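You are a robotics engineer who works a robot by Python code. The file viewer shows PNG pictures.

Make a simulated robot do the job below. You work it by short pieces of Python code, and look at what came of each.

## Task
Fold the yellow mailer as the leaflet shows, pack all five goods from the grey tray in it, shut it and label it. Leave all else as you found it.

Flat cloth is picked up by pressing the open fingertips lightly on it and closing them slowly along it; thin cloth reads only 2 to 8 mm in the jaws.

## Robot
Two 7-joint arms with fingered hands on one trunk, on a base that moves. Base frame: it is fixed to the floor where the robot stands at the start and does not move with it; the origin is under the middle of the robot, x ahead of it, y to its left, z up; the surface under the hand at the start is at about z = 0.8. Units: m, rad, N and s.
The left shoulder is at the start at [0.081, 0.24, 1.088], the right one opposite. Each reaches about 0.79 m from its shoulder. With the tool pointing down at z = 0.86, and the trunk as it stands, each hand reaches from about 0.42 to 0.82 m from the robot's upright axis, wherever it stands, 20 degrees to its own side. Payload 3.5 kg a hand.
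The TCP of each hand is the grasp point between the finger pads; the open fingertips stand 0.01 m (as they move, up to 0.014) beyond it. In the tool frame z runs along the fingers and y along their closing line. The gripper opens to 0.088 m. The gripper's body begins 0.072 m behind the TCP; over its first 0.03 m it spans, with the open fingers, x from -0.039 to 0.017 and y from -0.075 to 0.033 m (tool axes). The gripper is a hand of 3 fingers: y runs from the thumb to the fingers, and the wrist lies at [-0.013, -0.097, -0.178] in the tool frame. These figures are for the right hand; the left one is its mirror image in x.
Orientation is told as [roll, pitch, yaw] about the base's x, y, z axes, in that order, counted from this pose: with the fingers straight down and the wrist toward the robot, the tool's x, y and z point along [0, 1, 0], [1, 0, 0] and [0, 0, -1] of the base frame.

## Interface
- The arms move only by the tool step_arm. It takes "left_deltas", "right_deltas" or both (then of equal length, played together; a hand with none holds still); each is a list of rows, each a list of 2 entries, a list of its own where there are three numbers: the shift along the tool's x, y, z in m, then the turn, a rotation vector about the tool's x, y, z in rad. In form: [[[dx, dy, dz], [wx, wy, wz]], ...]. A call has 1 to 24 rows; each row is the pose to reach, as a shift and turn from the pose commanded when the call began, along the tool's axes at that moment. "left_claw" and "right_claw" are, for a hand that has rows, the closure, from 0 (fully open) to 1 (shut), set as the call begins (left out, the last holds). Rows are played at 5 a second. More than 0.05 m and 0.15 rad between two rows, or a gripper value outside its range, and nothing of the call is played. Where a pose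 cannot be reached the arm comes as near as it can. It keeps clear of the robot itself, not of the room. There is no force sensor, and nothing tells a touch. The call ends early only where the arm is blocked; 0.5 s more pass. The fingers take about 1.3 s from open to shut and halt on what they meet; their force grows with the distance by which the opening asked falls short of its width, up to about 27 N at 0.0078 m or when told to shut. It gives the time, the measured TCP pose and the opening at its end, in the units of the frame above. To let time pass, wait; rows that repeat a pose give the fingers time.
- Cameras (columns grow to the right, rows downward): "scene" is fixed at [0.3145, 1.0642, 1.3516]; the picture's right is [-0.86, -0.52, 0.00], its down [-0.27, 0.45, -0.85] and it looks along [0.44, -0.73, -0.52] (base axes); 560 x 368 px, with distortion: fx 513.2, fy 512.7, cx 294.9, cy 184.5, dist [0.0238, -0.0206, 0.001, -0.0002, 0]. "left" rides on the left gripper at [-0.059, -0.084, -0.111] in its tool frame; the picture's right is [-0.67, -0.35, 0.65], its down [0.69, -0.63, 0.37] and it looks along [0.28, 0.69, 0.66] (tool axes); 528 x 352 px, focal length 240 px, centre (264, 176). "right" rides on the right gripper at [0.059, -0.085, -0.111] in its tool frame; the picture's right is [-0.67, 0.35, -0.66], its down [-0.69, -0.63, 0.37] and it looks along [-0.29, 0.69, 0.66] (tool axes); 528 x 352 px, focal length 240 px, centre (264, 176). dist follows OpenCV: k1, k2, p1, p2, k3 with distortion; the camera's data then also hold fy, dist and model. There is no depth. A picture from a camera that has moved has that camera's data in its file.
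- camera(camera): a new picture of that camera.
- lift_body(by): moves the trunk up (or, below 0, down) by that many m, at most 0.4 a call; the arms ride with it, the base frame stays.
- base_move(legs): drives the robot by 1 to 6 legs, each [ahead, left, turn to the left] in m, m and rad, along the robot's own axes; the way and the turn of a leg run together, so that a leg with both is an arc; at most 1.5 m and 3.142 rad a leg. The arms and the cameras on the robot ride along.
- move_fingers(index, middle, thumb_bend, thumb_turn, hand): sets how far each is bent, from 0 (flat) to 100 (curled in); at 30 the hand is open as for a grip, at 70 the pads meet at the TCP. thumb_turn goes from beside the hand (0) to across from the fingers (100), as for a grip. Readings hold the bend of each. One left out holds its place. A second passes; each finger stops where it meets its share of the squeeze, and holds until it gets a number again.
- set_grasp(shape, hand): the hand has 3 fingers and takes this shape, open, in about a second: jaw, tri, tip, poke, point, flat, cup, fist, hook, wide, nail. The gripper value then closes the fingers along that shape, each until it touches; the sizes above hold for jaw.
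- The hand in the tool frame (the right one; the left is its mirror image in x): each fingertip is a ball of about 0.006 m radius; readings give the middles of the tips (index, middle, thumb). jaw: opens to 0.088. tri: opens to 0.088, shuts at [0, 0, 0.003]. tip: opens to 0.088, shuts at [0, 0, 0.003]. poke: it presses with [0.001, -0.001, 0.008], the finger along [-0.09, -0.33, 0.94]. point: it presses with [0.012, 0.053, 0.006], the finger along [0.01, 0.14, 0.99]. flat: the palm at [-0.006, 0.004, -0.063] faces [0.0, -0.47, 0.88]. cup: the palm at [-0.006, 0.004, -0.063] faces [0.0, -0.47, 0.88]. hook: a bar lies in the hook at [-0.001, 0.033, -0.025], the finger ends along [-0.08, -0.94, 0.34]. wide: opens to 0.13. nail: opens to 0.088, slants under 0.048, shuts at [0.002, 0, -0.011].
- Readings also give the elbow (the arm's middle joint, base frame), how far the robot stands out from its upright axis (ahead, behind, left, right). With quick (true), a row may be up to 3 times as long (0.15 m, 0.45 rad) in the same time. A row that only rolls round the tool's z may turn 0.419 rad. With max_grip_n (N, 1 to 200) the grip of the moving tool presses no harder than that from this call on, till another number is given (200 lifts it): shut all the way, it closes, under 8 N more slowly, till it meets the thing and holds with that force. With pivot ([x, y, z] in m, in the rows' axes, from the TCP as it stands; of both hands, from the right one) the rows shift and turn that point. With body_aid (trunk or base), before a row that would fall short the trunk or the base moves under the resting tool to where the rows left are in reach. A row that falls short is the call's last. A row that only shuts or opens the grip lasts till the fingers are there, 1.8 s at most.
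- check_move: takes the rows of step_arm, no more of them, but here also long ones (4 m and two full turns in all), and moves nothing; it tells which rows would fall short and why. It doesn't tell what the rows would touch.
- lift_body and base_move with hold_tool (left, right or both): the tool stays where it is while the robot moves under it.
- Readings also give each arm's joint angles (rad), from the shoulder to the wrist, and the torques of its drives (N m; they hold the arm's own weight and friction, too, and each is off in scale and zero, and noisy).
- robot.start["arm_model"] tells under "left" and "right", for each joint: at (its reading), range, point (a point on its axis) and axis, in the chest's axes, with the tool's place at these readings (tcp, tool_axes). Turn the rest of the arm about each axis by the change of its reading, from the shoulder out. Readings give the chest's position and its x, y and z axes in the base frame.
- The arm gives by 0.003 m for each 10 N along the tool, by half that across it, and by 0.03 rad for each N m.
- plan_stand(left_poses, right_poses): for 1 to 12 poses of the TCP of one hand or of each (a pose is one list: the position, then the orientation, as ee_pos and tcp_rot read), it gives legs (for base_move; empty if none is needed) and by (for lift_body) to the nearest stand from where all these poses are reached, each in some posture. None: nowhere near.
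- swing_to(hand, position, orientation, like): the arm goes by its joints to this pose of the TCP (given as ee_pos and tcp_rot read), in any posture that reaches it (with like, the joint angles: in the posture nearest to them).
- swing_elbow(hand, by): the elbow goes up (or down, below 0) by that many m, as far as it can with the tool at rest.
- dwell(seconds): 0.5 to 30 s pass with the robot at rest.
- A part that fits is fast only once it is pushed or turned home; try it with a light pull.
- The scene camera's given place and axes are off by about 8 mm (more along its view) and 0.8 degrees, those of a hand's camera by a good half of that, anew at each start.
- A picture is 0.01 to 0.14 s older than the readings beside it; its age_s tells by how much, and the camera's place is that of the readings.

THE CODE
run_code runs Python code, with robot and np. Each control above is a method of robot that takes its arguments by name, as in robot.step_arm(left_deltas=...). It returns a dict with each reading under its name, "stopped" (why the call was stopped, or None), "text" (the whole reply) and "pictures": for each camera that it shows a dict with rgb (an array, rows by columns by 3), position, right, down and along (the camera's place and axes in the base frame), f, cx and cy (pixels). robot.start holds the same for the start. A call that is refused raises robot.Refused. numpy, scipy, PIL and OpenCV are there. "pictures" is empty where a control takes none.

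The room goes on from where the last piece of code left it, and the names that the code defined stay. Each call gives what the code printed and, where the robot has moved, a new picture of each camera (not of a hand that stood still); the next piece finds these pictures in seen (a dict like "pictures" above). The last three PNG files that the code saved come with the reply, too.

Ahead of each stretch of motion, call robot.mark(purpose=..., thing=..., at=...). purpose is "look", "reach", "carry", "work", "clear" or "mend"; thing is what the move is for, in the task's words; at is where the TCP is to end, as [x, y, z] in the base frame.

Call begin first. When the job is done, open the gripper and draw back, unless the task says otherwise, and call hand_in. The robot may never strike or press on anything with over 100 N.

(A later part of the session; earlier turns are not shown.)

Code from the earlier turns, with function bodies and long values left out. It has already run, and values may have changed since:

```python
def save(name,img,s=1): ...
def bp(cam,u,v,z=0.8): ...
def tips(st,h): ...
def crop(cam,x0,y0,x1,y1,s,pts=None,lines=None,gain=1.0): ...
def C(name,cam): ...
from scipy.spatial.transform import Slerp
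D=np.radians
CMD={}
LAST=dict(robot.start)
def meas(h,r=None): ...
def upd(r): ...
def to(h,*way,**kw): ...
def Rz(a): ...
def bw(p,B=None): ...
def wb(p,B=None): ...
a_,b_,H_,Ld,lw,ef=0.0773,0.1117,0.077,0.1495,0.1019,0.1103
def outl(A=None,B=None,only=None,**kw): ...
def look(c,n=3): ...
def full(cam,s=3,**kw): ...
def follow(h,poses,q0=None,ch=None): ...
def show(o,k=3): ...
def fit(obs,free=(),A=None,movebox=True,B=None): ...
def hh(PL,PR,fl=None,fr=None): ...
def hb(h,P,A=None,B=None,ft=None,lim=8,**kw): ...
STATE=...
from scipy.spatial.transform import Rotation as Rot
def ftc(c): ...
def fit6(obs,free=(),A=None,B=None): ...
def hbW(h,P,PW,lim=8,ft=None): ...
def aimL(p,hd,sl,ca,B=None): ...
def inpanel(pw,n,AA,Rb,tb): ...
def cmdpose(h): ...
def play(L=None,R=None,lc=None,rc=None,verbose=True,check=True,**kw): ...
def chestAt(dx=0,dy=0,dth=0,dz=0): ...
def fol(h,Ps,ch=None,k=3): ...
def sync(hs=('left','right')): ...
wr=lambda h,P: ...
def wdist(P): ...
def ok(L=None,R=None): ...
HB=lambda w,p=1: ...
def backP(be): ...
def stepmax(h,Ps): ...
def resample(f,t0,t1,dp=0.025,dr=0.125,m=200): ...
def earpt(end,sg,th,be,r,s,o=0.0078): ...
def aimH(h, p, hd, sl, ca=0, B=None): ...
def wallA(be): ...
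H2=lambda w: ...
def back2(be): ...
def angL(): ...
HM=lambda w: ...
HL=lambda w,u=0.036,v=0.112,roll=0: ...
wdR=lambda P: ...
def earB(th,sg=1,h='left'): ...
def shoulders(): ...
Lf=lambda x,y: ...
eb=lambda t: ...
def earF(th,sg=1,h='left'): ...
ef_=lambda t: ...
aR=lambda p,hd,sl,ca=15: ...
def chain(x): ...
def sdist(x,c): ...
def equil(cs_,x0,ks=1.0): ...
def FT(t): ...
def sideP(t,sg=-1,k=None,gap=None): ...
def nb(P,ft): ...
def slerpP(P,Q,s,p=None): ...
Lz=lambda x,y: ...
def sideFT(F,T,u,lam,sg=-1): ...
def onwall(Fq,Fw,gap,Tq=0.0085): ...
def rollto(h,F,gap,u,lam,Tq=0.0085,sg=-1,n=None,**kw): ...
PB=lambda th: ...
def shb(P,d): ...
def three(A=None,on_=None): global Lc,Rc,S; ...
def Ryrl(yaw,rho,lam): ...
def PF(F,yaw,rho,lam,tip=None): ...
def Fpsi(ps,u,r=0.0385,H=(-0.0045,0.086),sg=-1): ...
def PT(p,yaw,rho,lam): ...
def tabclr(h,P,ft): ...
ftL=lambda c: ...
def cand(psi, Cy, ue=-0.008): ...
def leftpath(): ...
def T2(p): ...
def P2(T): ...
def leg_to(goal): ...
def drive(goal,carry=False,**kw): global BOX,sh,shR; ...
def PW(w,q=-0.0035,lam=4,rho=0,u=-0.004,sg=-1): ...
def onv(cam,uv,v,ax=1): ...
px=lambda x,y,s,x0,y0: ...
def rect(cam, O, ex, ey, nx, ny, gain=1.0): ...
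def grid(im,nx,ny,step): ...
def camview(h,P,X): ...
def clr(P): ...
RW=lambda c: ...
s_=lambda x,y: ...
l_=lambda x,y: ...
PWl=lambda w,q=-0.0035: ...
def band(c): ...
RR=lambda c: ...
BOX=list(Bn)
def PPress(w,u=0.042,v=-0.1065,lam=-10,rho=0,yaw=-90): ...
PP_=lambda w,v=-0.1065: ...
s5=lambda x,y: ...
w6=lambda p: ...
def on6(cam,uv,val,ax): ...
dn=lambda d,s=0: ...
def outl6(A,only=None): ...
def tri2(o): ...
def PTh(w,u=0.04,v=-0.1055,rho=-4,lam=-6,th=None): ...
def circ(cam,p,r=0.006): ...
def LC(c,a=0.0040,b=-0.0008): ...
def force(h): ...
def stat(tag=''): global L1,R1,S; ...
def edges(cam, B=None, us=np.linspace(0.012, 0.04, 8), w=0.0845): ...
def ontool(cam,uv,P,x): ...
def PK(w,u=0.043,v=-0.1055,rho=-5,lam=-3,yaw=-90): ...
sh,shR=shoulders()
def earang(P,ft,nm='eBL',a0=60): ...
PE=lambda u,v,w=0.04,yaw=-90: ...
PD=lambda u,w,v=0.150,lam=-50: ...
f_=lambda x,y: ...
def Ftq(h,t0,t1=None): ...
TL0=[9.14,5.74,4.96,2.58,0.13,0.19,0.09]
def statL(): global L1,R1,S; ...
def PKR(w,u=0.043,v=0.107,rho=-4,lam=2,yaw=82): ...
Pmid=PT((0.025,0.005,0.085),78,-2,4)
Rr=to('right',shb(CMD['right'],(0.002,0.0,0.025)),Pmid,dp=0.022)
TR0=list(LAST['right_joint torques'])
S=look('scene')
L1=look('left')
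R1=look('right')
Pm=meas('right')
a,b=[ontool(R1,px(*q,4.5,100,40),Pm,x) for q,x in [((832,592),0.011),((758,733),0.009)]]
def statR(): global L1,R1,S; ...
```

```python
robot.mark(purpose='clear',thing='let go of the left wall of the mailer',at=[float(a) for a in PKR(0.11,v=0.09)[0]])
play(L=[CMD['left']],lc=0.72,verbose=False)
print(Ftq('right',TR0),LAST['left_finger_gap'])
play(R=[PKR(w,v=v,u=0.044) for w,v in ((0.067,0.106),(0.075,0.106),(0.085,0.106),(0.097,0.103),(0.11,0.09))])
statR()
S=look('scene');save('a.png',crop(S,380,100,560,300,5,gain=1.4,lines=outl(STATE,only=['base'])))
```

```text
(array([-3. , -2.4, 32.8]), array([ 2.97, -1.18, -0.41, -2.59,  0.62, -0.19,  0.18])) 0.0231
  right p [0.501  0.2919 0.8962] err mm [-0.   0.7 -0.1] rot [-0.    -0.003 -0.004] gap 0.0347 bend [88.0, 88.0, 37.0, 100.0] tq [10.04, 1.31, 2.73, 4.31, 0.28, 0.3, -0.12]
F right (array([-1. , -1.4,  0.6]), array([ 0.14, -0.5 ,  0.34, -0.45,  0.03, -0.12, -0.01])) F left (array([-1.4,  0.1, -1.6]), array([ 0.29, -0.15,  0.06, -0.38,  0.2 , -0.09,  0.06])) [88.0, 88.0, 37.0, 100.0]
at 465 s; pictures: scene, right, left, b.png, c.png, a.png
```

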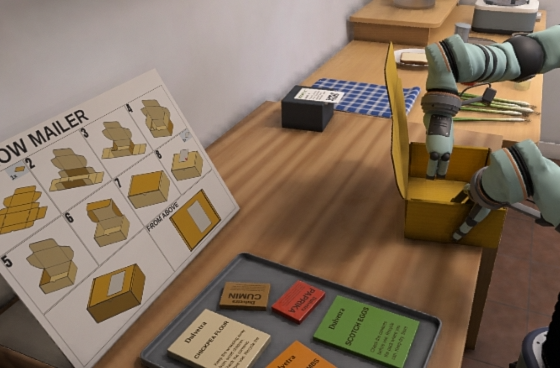

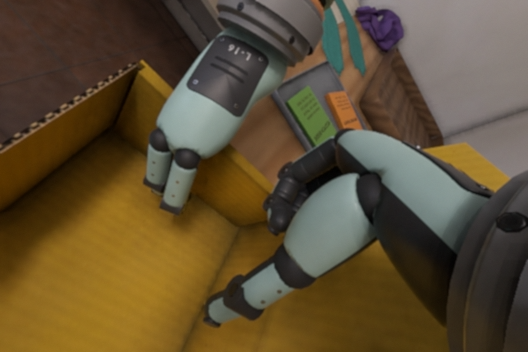

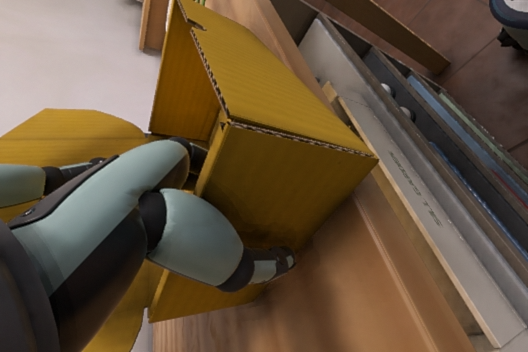

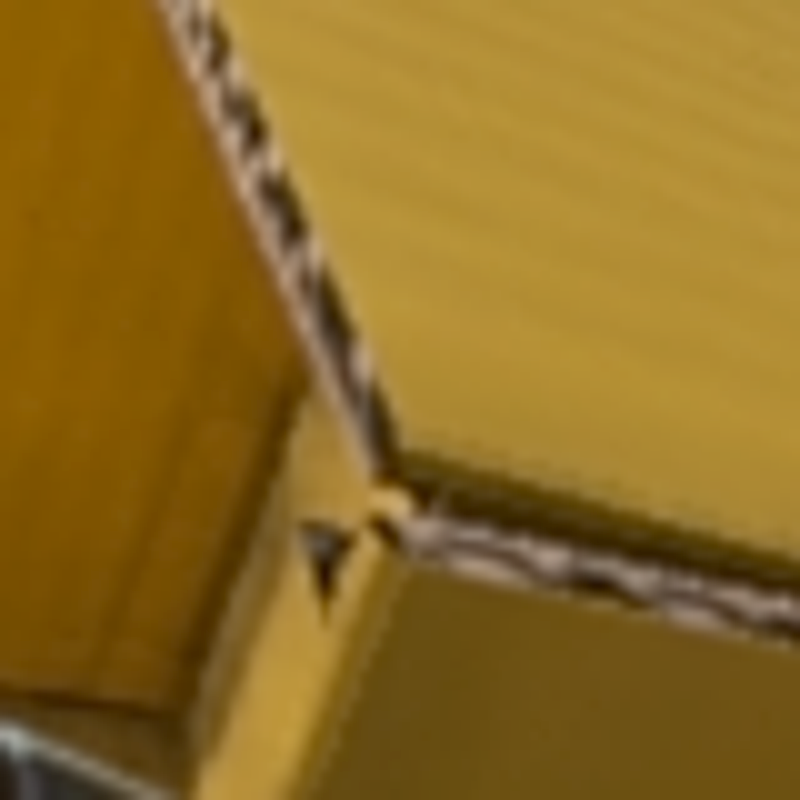

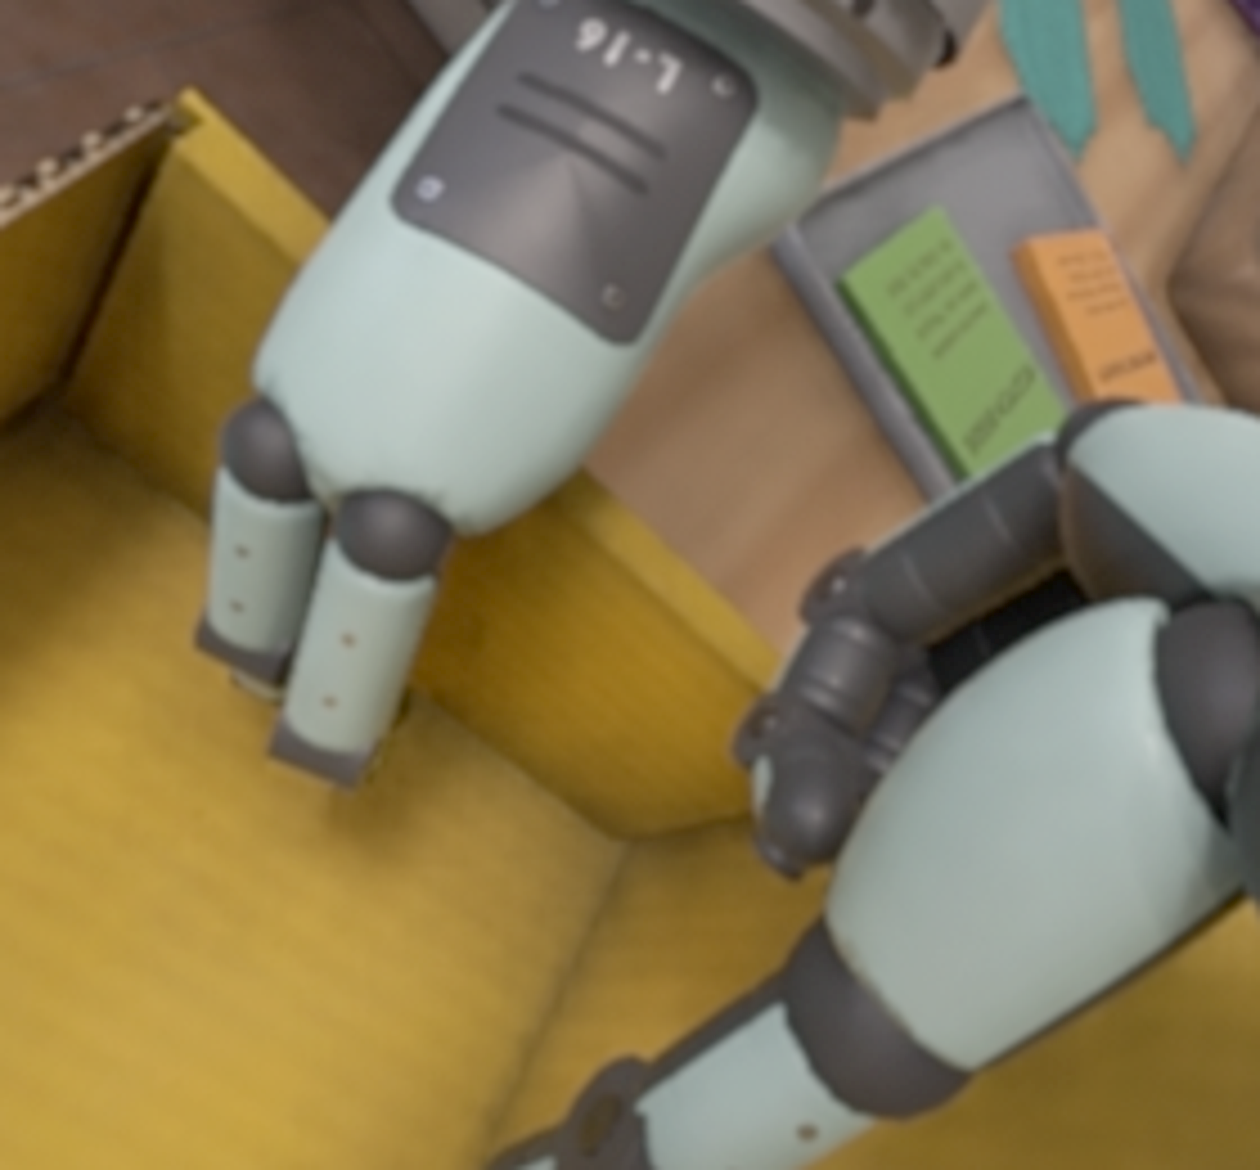

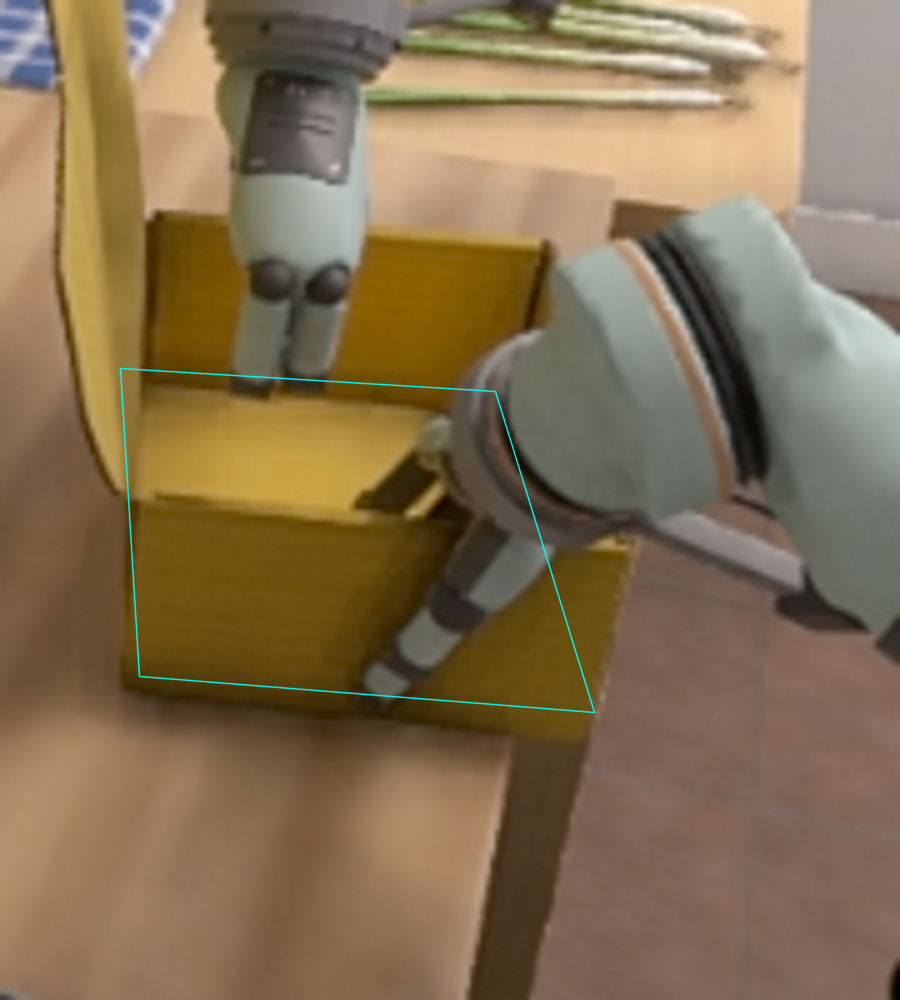

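```python
f_=lambda x,y:px(x,y,5,380,100)
obs=[(S,'cBL',f_(124,686)),(S,'cFL',f_(585,740)),(S,('sR',2),f_(548,240)),(S,('sR',1),f_(152,212)),(S,('sL',1),f_(140,503)),(L1,'cFL',np.array([376.,157.])),(L1,('sL',2),np.array([228.,122.])),(L1,('sL',1),np.array([149.,321.]))]
A,R6_,t6,x6=fit6(obs)
B2,_=fit(obs,A=STATE);BOX[:]=B2
BOXreal=list(BOX)
def lidF(phi,back=84.4):
    # origin, along, out (towards the inner face) of the lid; phi from shut
    O=np.array([0.0767+0.077*np.cos(D(back)),0,0.0016+0.077*np.sin(D(back))]);e=np.array([-np.cos(D(phi)),0,np.sin(D(phi))]);n=np.array([-np.sin(D(phi)),0,-np.cos(D(phi))]);return O,e,n
def flapP(sg,phi,th,psi,al=0.105,rho=0.05,pit=0,back=84.4):
    O,e,n=lidF(phi,back);p=O+al*e+rho*np.sin(D(th))*n+np.array([0,sg*(lw+rho*np.cos(D(th))),0])
    z=np.array([np.sin(D(psi)),-sg*np.cos(D(psi)),0]);y=np.array([np.cos(D(psi)),sg*np.sin(D(psi)),0]);R=np.stack([np.cross(y,z),y,z],1)
    R=Rot.from_rotvec([0,D(pit),0]).as_matrix()@R
    return (bw(p-0.003*R[:,2]),Rz(BOX[2])@R)
def tuckP(sg,phi,t,roll,r=0.052,v=0.07,back=84.4,psi=0):
    O,e,n=lidF(phi,back);p=O+(Ld+r*np.cos(D(t)))*e+r*np.sin(D(t))*n+np.array([0,sg*v,0])
    z=np.array([0,-sg,0.]);y=np.array([np.cos(D(roll)),0,np.sin(D(roll))]);R=np.stack([np.cross(y,z),y,z],1)
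    R=Rot.from_rotvec(y*D(psi)*sg).as_matrix()@R
    return (bw(p-0.003*R[:,2]),Rz(BOX[2])@R)
x,y,th=LAST['robot x, y, heading']
for ahead in (0.50,0.54):
    BOX[:]=[x+ahead*np.cos(th),y+ahead*np.sin(th),th]
    for h,sg in (('right',-1),('left',1)):
        Ps=[flapP(sg,104,t,10+t*0.62,pit=8) for t in (0,25,50,75,95)]+[flapP(sg,p,95,69,pit=3) for p in (85,65,42)]
        P0=flapP(sg,104,0,10,rho=0.12,pit=8)
        o=follow(h,to(h,P0,dp=0.05,dr=0.2)+Ps);print(ahead,h,[round(float(np.linalg.norm(wr(h,P)-(sh if sg>0 else shR))),2) for P in Ps]);show(o[-9:],2)
    Ps=[tuckP(-1,104,t,-4+t*0.75) for t in (0,30,60,90,110)]
    o=follow('right',to('right',Ps[0],dp=0.05,dr=0.2)+Ps);print('tuck',[round(wdR(P),2) for P in Ps]);show(o[-5:],1)
BOX[:]=BOXreal
```

```text
xy [0.4924 0.2151] yaw 19.0 dz 0.0006 rx,ry [-0.8 -0.1] {} res [-2.  -0.3 -2.2 -0.7 -0.8 -0.7 -0.9 -1.2 -0.8 -1.   2.4 -0.5 -0.5 -0.1 -0.  -0.5]
box [0.4913 0.2162] 18.9 {} res [-1.8 -0.2 -1.7 -0.7 -0.7  0.3 -0.6 -0.1 -0.6 -1.4  3.5  0.5 -3.4 -1.  -1.4 -0.3]
0.5 right [0.42, 0.35, 0.31, 0.31, 0.33, 0.31, 0.3, 0.31]
   0 [ 0.57  0.55  0.18  1.68  1.74 -1.07  1.19] e0.000 m0.83 [ 0.4  -0.33  0.86]
   2 [ 0.5   0.33  0.05  2.05  0.94 -1.03  1.73] e0.000 m0.46 [ 0.36 -0.28  0.82]
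   4 [ 0.44 -0.08 -0.22  2.24 -0.13 -1.28  2.19] e0.000 m0.27 [ 0.28 -0.19  0.8 ]
   6 [ 0.3  -0.15 -0.47  2.21 -0.69 -1.25  2.49] e0.000 m0.25 [ 0.23 -0.18  0.8 ]
   8 [-0.04 -0.17 -0.57  2.21 -1.02 -0.96  2.62] e0.000 m0.23 [ 0.14 -0.22  0.8 ]
0.5 left [0.42, 0.36, 0.31, 0.31, 0.33, 0.31, 0.3, 0.31]
   0 [ 0.6   0.44  0.3   1.68  1.71 -1.23  1.21] e0.000 m0.84 [0.1  0.34 0.85]
   2 [ 0.51  0.22  0.13  2.05  0.98 -1.12  1.63] e0.000 m0.46 [0.09 0.27 0.82]
   4 [ 0.44 -0.08 -0.21  2.24 -0.12 -1.28  2.17] e0.000 m0.27 [0.11 0.17 0.8 ]
   6 [ 0.3  -0.15 -0.46  2.21 -0.68 -1.25  2.48] e0.000 m0.25 [0.07 0.13 0.8 ]
   8 [-0.05 -0.17 -0.56  2.22 -1.01 -0.95  2.61] e0.000 m0.23 [-0.01  0.09  0.8 ]
tuck [0.45, 0.44, 0.45, 0.48, 0.51]
   0 [ 0.92  0.43 -0.03  1.63  1.57 -1.05  1.37] e0.000 m0.83 [ 0.46 -0.24  0.9 ]
   1 [ 0.81  0.31  0.05  1.69  1.69 -0.92  0.78] e0.000 m0.72 [ 0.42 -0.23  0.87]
   2 [ 0.75  0.15  0.16  1.64  2.01 -1.03  0.13] e0.000 m0.55 [ 0.39 -0.2   0.85]
   3 [ 0.79  0.01  0.34  1.48  2.3  -1.4  -0.33] e0.000 m0.41 [ 0.38 -0.16  0.85]
   4 [ 0.88 -0.05  0.49  1.3   2.44 -1.74 -0.51] e0.000 m0.35 [ 0.38 -0.14  0.86]
0.54 right [0.46, 0.39, 0.35, 0.34, 0.37, 0.35, 0.33, 0.34]
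   0 [ 0.7   0.5   0.21  1.5   1.74 -1.13  1.11] e0.000 m0.90 [ 0.43 -0.3   0.87]
   2 [ 0.6   0.3   0.08  1.89  0.96 -1.    1.63] e0.000 m0.62 [ 0.38 -0.26  0.83]
   4 [ 0.54 -0.08 -0.15  2.1  -0.12 -1.22  2.17] e0.000 m0.32 [ 0.3  -0.17  0.81]
   6 [ 0.41 -0.16 -0.37  2.09 -0.66 -1.21  2.49] e0.000 m0.24 [ 0.25 -0.17  0.8 ]
   8 [ 0.1  -0.18 -0.47  2.11 -0.94 -0.98  2.6 ] e0.000 m0.22 [ 0.17 -0.21  0.79]
0.54 left [0.46, 0.39, 0.35, 0.34, 0.37, 0.34, 0.33, 0.33]
   0 [ 0.73  0.4   0.33  1.49  1.69 -1.27  1.13] e0.000 m0.80 [0.14 0.34 0.87]
   2 [ 0.61  0.2   0.16  1.89  0.99 -1.09  1.54] e0.000 m0.60 [0.13 0.27 0.83]
   4 [ 0.54 -0.08 -0.14  2.1  -0.11 -1.21  2.15] e0.000 m0.32 [0.13 0.18 0.81]
   6 [ 0.41 -0.16 -0.37  2.09 -0.65 -1.21  2.49] e0.000 m0.25 [0.11 0.14 0.8 ]
   8 [ 0.1  -0.18 -0.47  2.12 -0.93 -0.97  2.59] e0.000 m0.22 [0.02 0.1  0.79]
tuck [0.49, 0.48, 0.49, 0.52, 0.55]
   0 [ 1.02  0.37  0.02  1.41  1.61 -1.08  1.22] e0.000 m0.77 [ 0.47 -0.2   0.92]
   1 [ 0.92  0.25  0.12  1.48  1.75 -1.    0.67] e0.000 m0.66 [ 0.44 -0.2   0.89]
   2 [ 0.88  0.11  0.26  1.44  2.02 -1.14  0.07] e0.000 m0.51 [ 0.41 -0.17  0.87]
   3 [ 0.94 -0.01  0.46  1.25  2.28 -1.51 -0.37] e0.000 m0.39 [ 0.4  -0.14  0.88]
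   4 [ 1.05 -0.04  0.66  1.04  2.4  -1.87 -0.54] e0.000 m0.36 [ 0.41 -0.12  0.9 ]
at 465 s; pictures: none, as the robot has not moved
```

```python
x,y,th=LAST['robot x, y, heading']
BV=[x+0.545*np.cos(th),y+0.545*np.sin(th),th]
BOX[:]=BV;Ppark=shb(tuckP(-1,104,0,-4,v=0.215),(-0.09,0,-0.02));BOX[:]=BOXreal
Rm=Rot.from_matrix([CMD['right'][1],Ppark[1]]);mid=(bw((0.0,-0.04,0.19)),Slerp([0,1],Rm)(0.35).as_matrix())
Rr=to('right',mid,Ppark,dp=0.035,dr=0.13)
# left: carry the box from BOXreal to BV
def carryP(s):
    B=[BOXreal[i]+(BV[i]-BOXreal[i])*s for i in range(3)];Rw=Rz(B[2]-BOXreal[2]);P=CMD['left']
    return (np.array([B[0],B[1],0])+Rw@(P[0]-[BOXreal[0],BOXreal[1],0])+[0,0,0.0015*min(1,4*s)],Rw@P[1]),B
n=len(Rr);print(n);k=8
Lr=[CMD['left']]*k+[carryP(s)[0] for s in (lambda q:3*q*q-2*q**3)(np.linspace(0,1,max(n-k,8)+1)[1:])]
for i,P in enumerate(Rr):
    B=BOXreal if i<k else carryP(min(1,(i-k+1)/max(n-k,8)))[1]
    print(i,np.round(wb(P[0]),3),hb('right',P,STATE,B=B,ft=ftc(0.4),lim=20),hh(Lr[i],P)[0])
print(ok(Lr,Rr),np.round(wb(tips(LAST,'left')),4))
```

```text
19
0 [0.029 0.054 0.111] {} 43
1 [0.024 0.04  0.126] {} 56
2 [0.019 0.025 0.141] {} 73
3 [0.014 0.009 0.155] {} 92
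4 [ 0.009 -0.008  0.169] {} 111
5 [ 0.004 -0.025  0.181] {} 129
6 [-0.001 -0.042  0.191] {} 146
7 [-0.004 -0.06   0.199] {} 165
8 [-0.004 -0.079  0.208] {} 183
9 [-0.002 -0.099  0.216] {} 201
10 [ 0.002 -0.119  0.224] {} 217
11 [ 0.008 -0.14   0.231] {} 232
12 [ 0.017 -0.162  0.237] {} 245
13 [ 0.026 -0.183  0.242] {} 255
14 [ 0.037 -0.204  0.246] {} 265
15 [ 0.049 -0.225  0.25 ] {} 275
16 [ 0.061 -0.245  0.252] {} 287
17 [ 0.073 -0.264  0.253] {} 299
18 [ 0.085 -0.282  0.254] {} 314
OK [[-0.0122  0.0838  0.0203]
 [ 0.0024  0.0843  0.0251]
 [-0.0097  0.1212  0.022 ]]
at 465 s; pictures: scene
```

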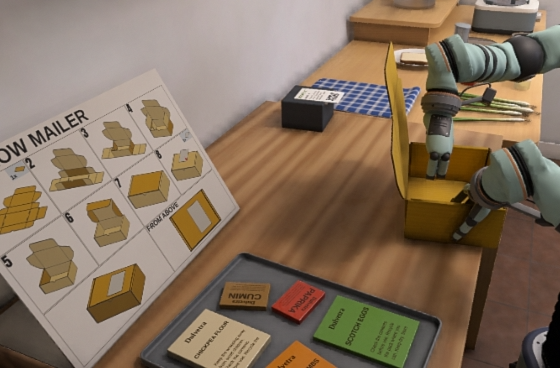

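```python
robot.mark(purpose='carry',thing='the folded mailer',at=[float(a) for a in Lr[-1][0]])
play(Lr,Rr,lc=1.0,rc=0.45,max_grip_n=12)
BOX[:]=BV
S=look('scene');save('a.png',crop(S,380,40,560,300,4,gain=1.4,lines=outl(STATE,only=['base','sL','sR','front','back'])))
print(LAST['stands out'],LAST['left_elbow'],LAST['right_elbow'],leg_to([0.075,0.305,0.0]))
```

```text
left p [0.4771 0.2413 0.8286] err mm [0.1 0.2 1.6] rot [0.006 0.002 0.001] gap 0.0043 bend [71.0, 71.0, 64.0, 100.0] tq [11.35, 4.72, 5.85, 2.56, 0.15, 0.36, 0.1]
  right p [ 0.6621 -0.0248  1.0532] err mm [-0.6 -1.9 -0.5] rot [ 0.002  0.002 -0.004] gap 0.0476 bend [49.0, 48.0, 49.0, 100.0] tq [6.14, 5.97, 3.0, 4.9, 0.42, 0.38, -0.13]
[0.643, 0.233, 0.459, 0.502] [0.1262, 0.3882, 0.9064] [0.4343, -0.3683, 0.9106] [0.1208839571340774, 0.36787866817183246, -0.44200000000000006]
at 470 s; pictures: scene, right, left, a.png
```

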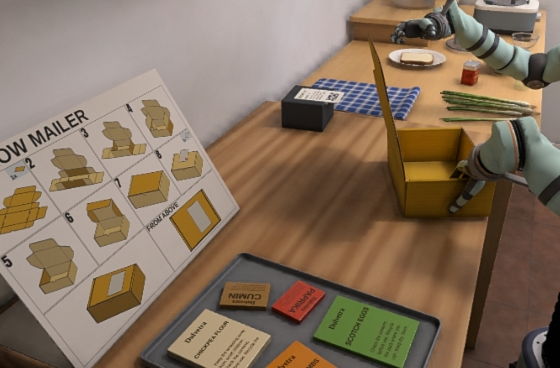

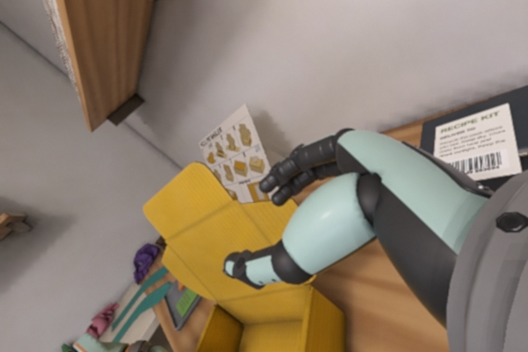

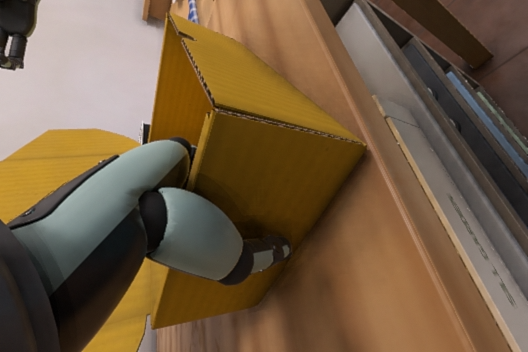

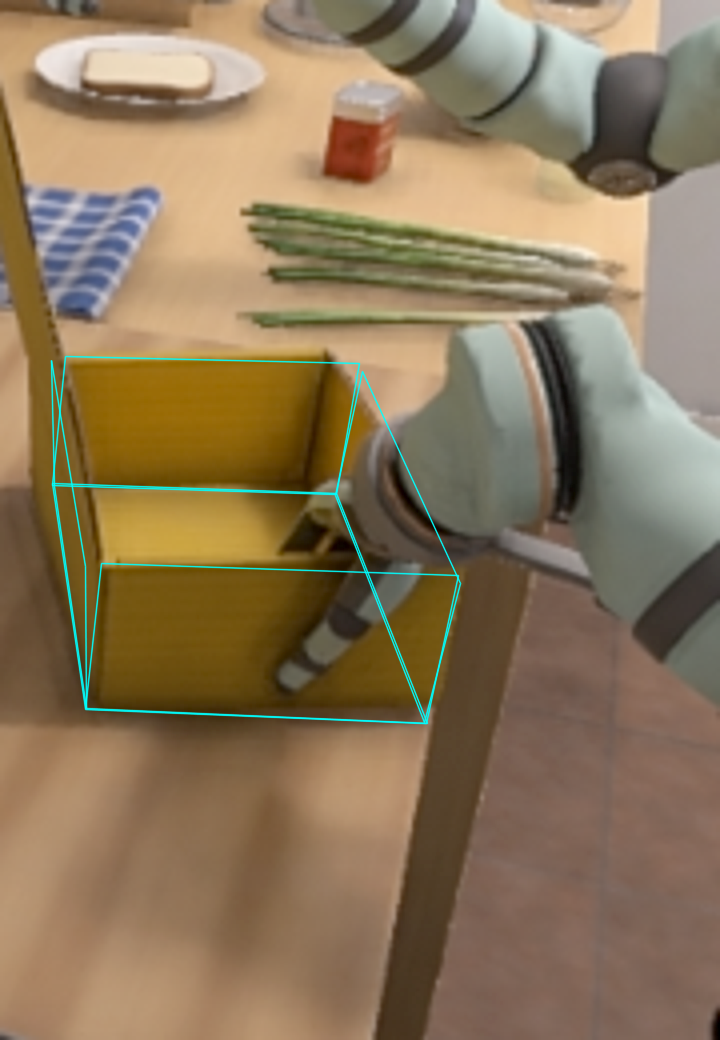

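```python
print(np.round(bp(S,521,89,0.8),3))
g=[0.075,0.305,0.0];Tg=T2(g)@np.linalg.inv(T2(LAST['robot x, y, heading']));pe=Tg@np.r_[CMD['left'][0][:2],1]
robot.mark(purpose='carry',thing='the folded mailer',at=[float(pe[0]),float(pe[1]),0.827])
drive(g,carry=True)
print(np.round(BOX,4))
S=look('scene',5);L1=look('left');R1=look('right')
save('a.png',crop(S,240,30,500,300,4,gain=1.3,lines=outl(STATE,only=['base','sL','sR','front','back'])))
```

```text
[ 0.487 -0.525  0.8  ]
leg [ 0.121  0.368 -0.442] goal [0.075 0.305 0.   ] at [0.0731, 0.3054, -0.007] None
  left p [0.6111 0.406  0.8276] err mm [4.3 4.3 0.6] rot [ 0.006  0.002 -0.001] gap 0.0043 bend [70.0, 71.0, 64.0, 100.0] tq [11.28, 4.39, 5.71, 2.99, 0.11, 0.36, 0.16]
  right p [0.6611 0.0867 1.0555] err mm [1.6 3.4 1.8] rot [-0.002  0.     0.001] gap 0.0476 bend [49.0, 48.0, 49.0, 100.0] tq [5.95, 6.03, 3.09, 5.24, 0.4, 0.4, -0.11]
[ 0.6181  0.3016 -0.007 ]
at 473 s; pictures: scene, right, left, a.png
```

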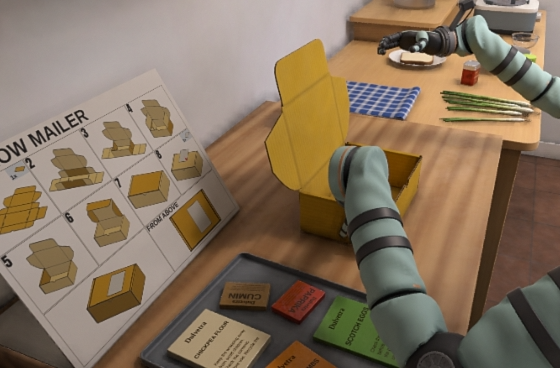

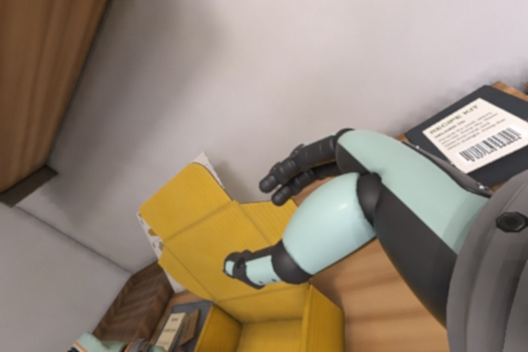

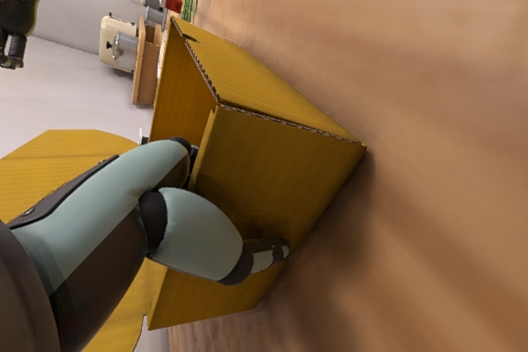

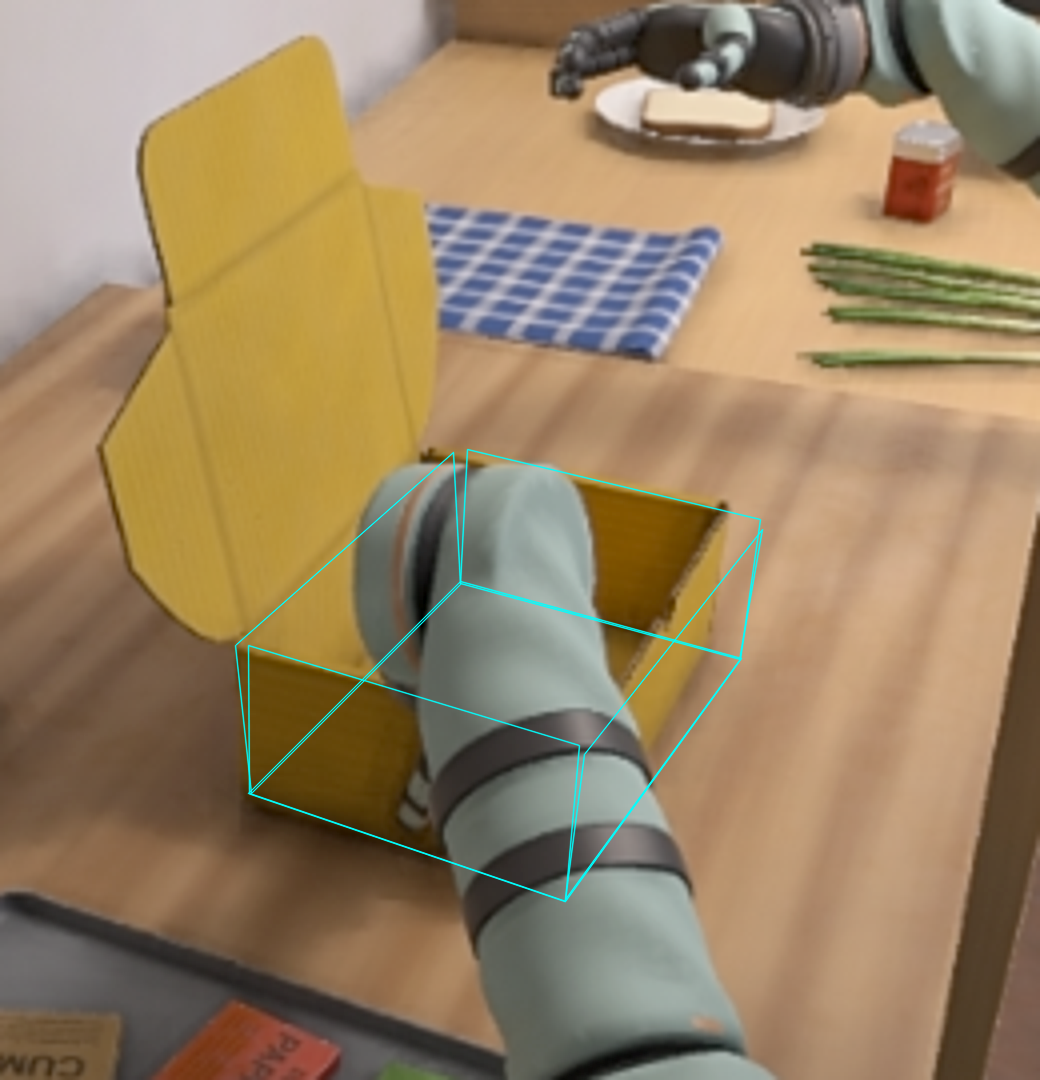

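```python
f_=lambda x,y:px(x,y,4,240,30)
obs=[(S,'cBL',f_(248,795)),(S,('sR',2),f_(720,503)),(S,('sR',1),f_(436,453)),(S,('sL',1),f_(246,645)),(L1,'cFL',np.array([366.,146.])),(L1,('sL',2),np.array([217.,109.])),(L1,('sL',1),np.array([147.,329.])),
 (S,('dL',4),f_(100,447)),(S,('dL',3),f_(130,570)),(S,('dR',4),f_(420,192)),(S,('lid',3),f_(168,308)),(S,('lid',2),f_(360,178))]
B2,A=fit(obs,A=STATE,free=('lid','dL','dR'));BOX[:]=B2;STATE.update({k:A[k] for k in ('lid','dL','dR')})
for h in ('left','right'):
    d=(cmdpose(h)[0]-tips(LAST,h)).mean(0);print(h,'cmd-meas',np.round(d*1e3,1),'CMD-meas',np.round((CMD[h][0]-meas(h)[0])*1e3,1))
S0=C('scene',robot.start['pictures']['scene'])
save('a.png',crop(S0,130,240,450,368,4.4,gain=1.2))
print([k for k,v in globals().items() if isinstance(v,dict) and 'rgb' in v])
```

```text
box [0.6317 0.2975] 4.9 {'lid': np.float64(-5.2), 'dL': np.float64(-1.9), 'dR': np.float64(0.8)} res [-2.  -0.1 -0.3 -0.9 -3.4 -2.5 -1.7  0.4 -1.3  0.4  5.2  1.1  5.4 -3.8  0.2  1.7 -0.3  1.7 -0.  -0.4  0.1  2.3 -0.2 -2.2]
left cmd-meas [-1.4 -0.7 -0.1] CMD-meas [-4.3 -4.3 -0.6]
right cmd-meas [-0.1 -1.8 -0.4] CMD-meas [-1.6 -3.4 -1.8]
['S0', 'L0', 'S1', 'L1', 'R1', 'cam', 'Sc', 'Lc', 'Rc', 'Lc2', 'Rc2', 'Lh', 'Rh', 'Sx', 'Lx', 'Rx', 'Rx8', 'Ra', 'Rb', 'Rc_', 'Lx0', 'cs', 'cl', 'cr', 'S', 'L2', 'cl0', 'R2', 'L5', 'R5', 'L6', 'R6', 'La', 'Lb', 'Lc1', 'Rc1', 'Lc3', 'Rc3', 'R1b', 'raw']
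at 473 s; pictures: scene, a.png
```

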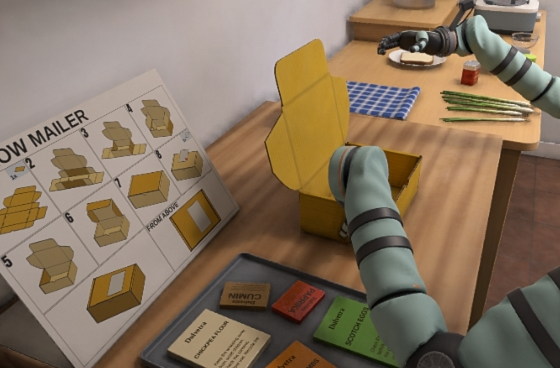

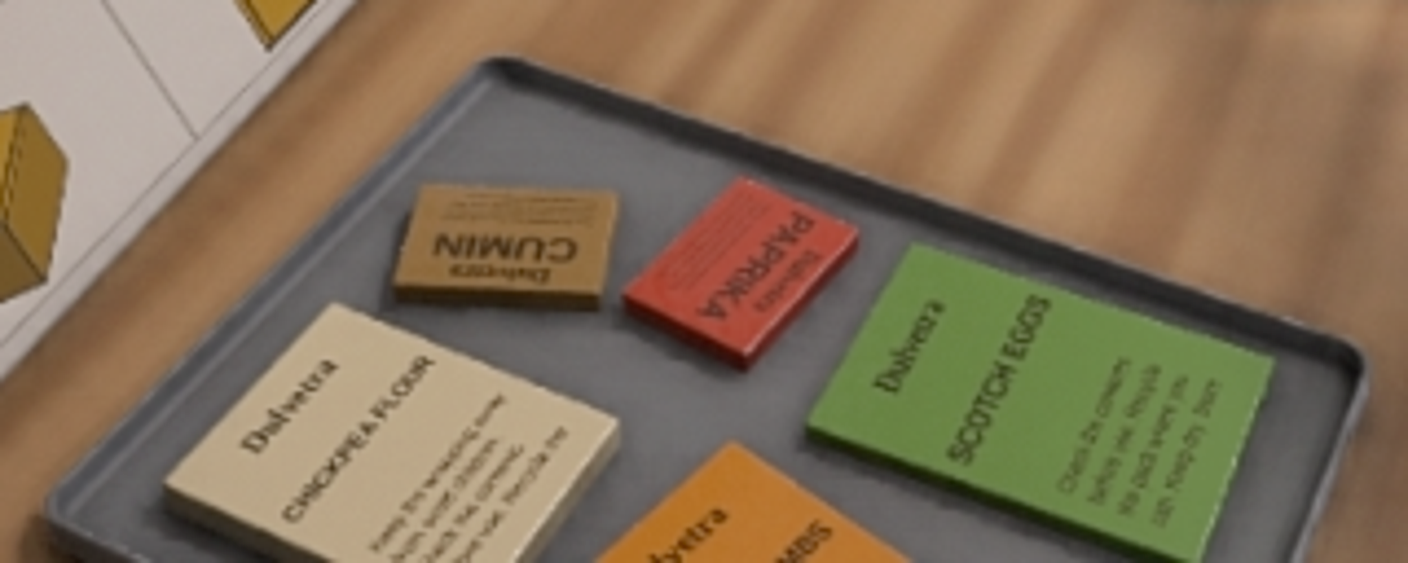

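```python
f_=lambda x,y:px(x,y,4.4,130,240)
def rectfit(P):
    P=np.array(P)[:,:2];c=P.mean(0);e1=(P[1]-P[0]+P[2]-P[3])/2;e2=(P[3]-P[0]+P[2]-P[1])/2
    a=(np.arctan2(e1[1],e1[0])*np.linalg.norm(e1)+(((np.arctan2(e2[1],e2[0])-np.arctan2(e1[1],e1[0]))%np.pi-np.pi/2)+np.arctan2(e1[1],e1[0]))*np.linalg.norm(e2))/(np.linalg.norm(e1)+np.linalg.norm(e2))
    return np.round(c,4),round(float(np.linalg.norm(e1)),4),round(float(np.linalg.norm(e2)),4),round(float(np.degrees(a)),1)
for nm,z,qs in [('green',0.810,[(1275,355),(912,243),(805,425),(1200,566)]),('paprika',0.810,[(860,228),(745,177),(622,298),(745,358)]),('cumin',0.81,[(620,193),(423,184),(393,287),(602,297)])]:
    print(nm,rectfit([bp(S0,*f_(*q),z) for q in qs]))
print('cream',[np.round(bp(S0,*f_(*q),0.814),4)[:2] for q in [(620,422),(333,302),(163,484)]])
print('tray',[np.round(bp(S0,*f_(*q),0.815),4)[:2] for q in [(1370,350),(497,50),(38,505)]])
for h in ('left','right'): CMD[h]=(meas(h)[0]+np.array([-0.0007,-0.001,-0.0002]),CMD[h][1])
def PG(x,y,z,yaw,lam=0,rho=0): return (np.array([x,y,z]),Ryrl(yaw,rho,lam))
PL=CMD['left'];Ph=PG(0.492,0.592,0.905,-87,-4)
up1=(PL[0]+[-0.008,0.002,0.04],PL[1]);up2=(PL[0]+[-0.025,0.012,0.092],Slerp([0,1],Rot.from_matrix([PL[1],Ph[1]]))(0.2).as_matrix())
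rows=[PL,PL]+to('left',up1,up2,PG(0.535,0.50,0.925,-87,-10),Ph,dp=0.028)
print([hb('left',P,STATE,ft=ftL(0.55),lim=4) for P in rows[2:]],ok(L=rows),wdist(Ph))
```

```text
green (array([0.4928, 0.5835]), 0.1247, 0.0901, 5.3)
paprika (array([0.6036, 0.5816]), 0.0484, 0.0721, -3.5)
cumin (array([0.6794, 0.6117]), 0.0704, 0.0511, 26.1)
cream [array([0.5994, 0.6646]), array([0.7097, 0.6686]), array([0.7054, 0.7536])]
tray [array([0.4085, 0.5204]), array([0.7402, 0.5341]), array([0.7315, 0.7787])]
[{}, {}, {}, {}, {}, {}, {}, {}, {}, {}, {}, {}, {}] OK 0.35832377234587803
at 473 s; pictures: scene
```

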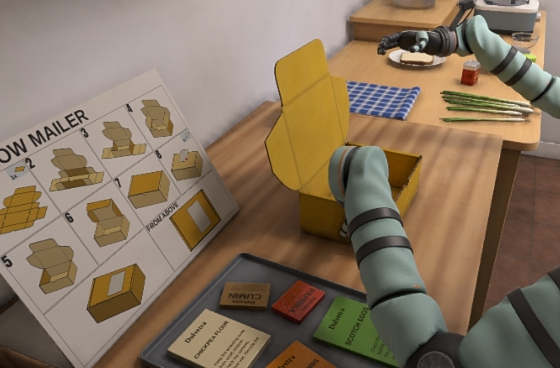

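```python
robot.mark(purpose='reach',thing='green pack (scotch eggs) in the grey tray',at=[0.493,0.585,0.812])
d=(PL[0]-[0,0,0.002],PL[1])
play(L=[d,d,d]+rows[2:],lc=0.5,max_grip_n=12)
r=upd(robot.set_grasp(shape='wide',hand='left'))
print(LAST['left_fingertips'],LAST['left_finger_gap'])
S=look('scene',5);L1=look('left',5)
tp=tips(LAST,'left')
save('a.png',crop(S,240,30,500,368,3.4,gain=1.3,lines=outl(STATE,only=['base','sL','sR','front','back'])+[circ(S,p) for p in tp]))
save('b.png',full(L1,2.5,lines=[circ(L1,p) for p in tp]))
```

```text
left p [0.4925 0.5922 0.904 ] err mm [ 0.5  0.2 -1. ] rot [ 0.001 -0.003  0.006] gap 0.0413 bend [50.0, 50.0, 51.0, 100.0] tq [6.86, 9.96, 6.12, 0.78, 0.23, 0.23, 0.16]
[[-0.0058, 0.0701, -0.0124], [0.0103, 0.0694, -0.0099], [0.001, -0.0702, -0.0106]] 0.1282
at 478 s; pictures: scene, left, a.png, b.png
```

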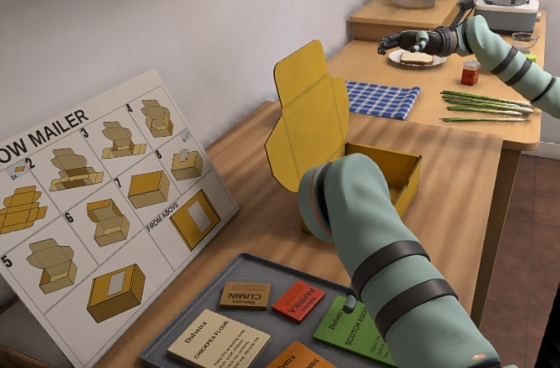

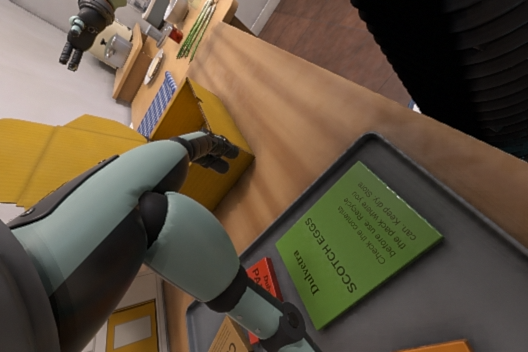

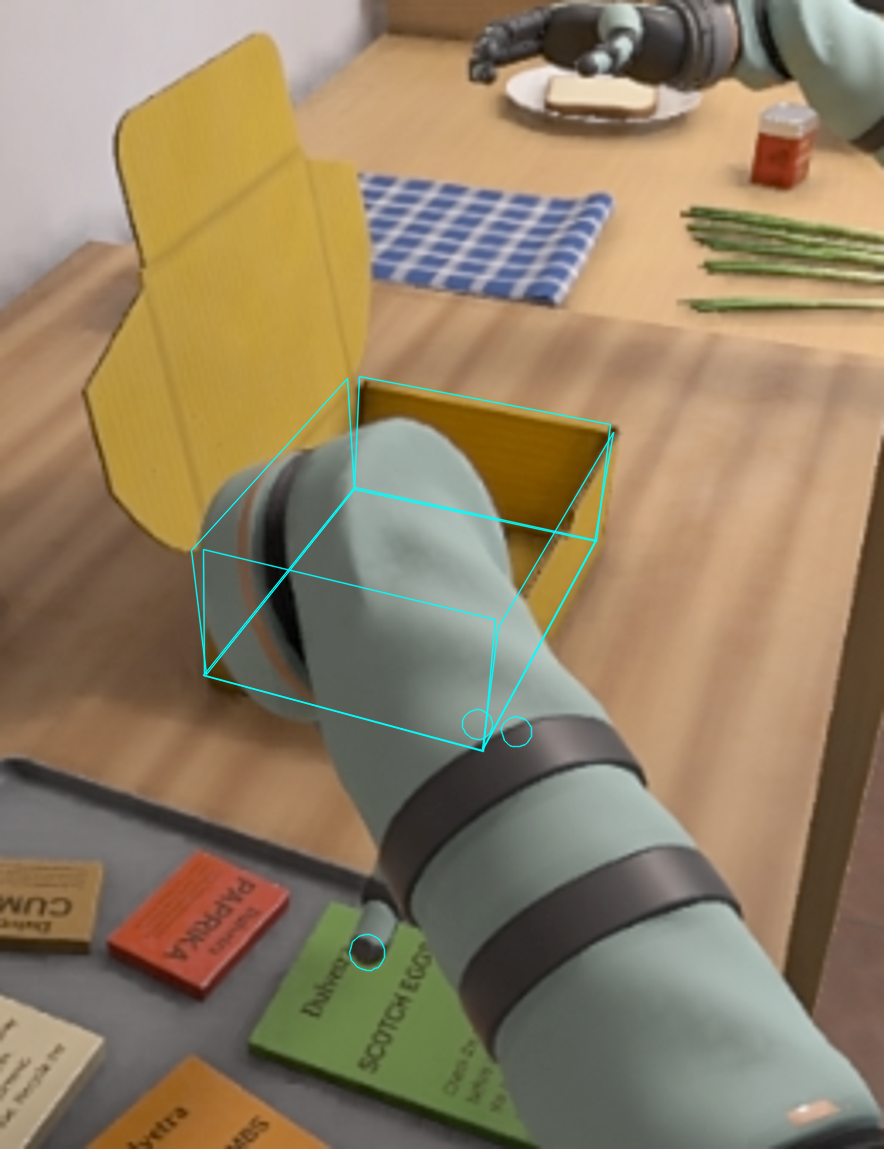

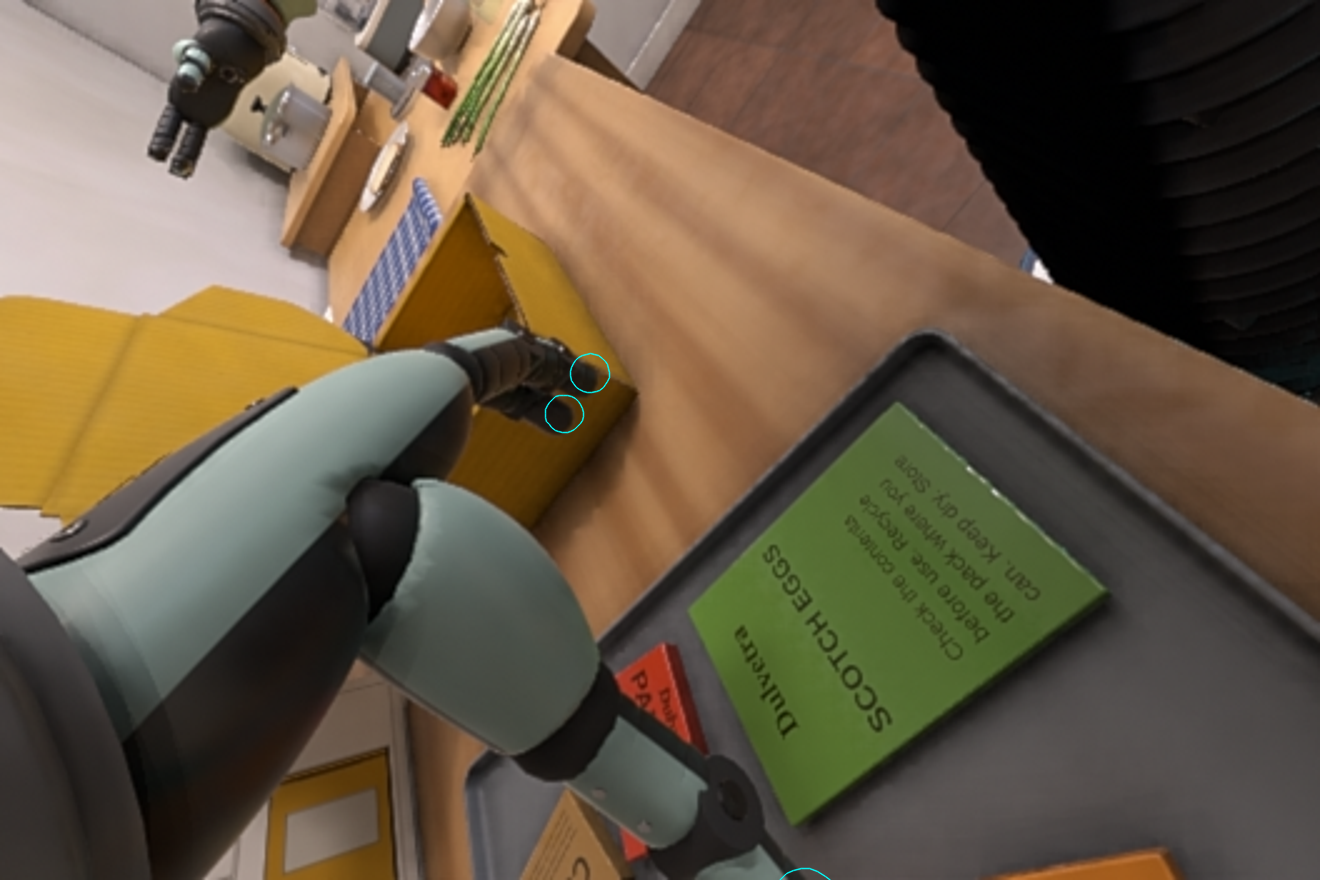

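```python
g_=lambda x,y:px(x,y,2.5,0,0)
Lq=[(897,402),(689,612),(793,822),(1108,590)];Sq=[(1275,355),(912,243),(805,425),(1200,566)]
for cam in (L1,LC(L1,0.0025,0)):
    Ps=[]
    for a,b in zip(Lq,Sq):
        p,res=tri2([(cam,g_(*a)),(S0,f_(*b))]);Ps.append(p);print(np.round(p,4),res)
    print(rectfit(Ps),rectfit([bp(cam,*g_(*a),0.810) for a in Lq]))
print('tray rim',[np.round(bp(L1,*g_(*q),0.815),4)[:2] for q in [(900,345),(760,480),(605,635)]], 'floor edge',[np.round(bp(L1,*g_(*q),0.803),4)[:2] for q in [(880,385),(700,555)]])
print('orange',[np.round(bp(L1,*g_(*q),0.823),4)[:2] for q in [(1165,850),(1000,875)]])
save('b.png',np.hstack([crop(L1,420,215,460,255,15,gain=1.5),crop(L1,300,305,340,345,15,gain=1.5)]))
```

```text
[0.436  0.5345 0.8112] [array([ 0.7, -1.4]), array([-1.1,  0. ])]
[0.5567 0.5498 0.8162] [array([0.8, 0.1]), array([-0.2, -0.6])]
[0.5518 0.6338 0.811 ] [array([ 1.4, -0.1]), array([-0.5, -0.8])]
[0.4279 0.6237 0.8104] [array([ 1.7, -1.9]), array([-1.4, -0.3])]
(array([0.4931, 0.5855]), 0.1229, 0.0868, 5.2) (array([0.4957, 0.5843]), 0.1248, 0.089, 4.8)
[0.434  0.5413 0.8181] [array([ 0.5, -1. ]), array([-0.8,  0. ])]
[0.5561 0.5499 0.8148] [array([-0.4, -0. ]), array([0.1, 0.2])]
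[0.5507 0.6343 0.8106] [array([-0.1,  0. ]), array([-0.,  0.])]
[0.4267 0.6255 0.8129] [array([ 1. , -1.1]), array([-0.8, -0.2])]
(array([0.4919, 0.5877]), 0.1234, 0.0846, 4.2) (array([0.4934, 0.5858]), 0.1238, 0.0882, 4.8)
tray rim [array([0.4223, 0.5196]), array([0.4991, 0.5221]), array([0.6099, 0.5281])] floor edge [array([0.4385, 0.5186]), array([0.549 , 0.5219])]
orange [array([0.4576, 0.675 ]), array([0.4938, 0.6674])]
at 478 s; pictures: b.png
```

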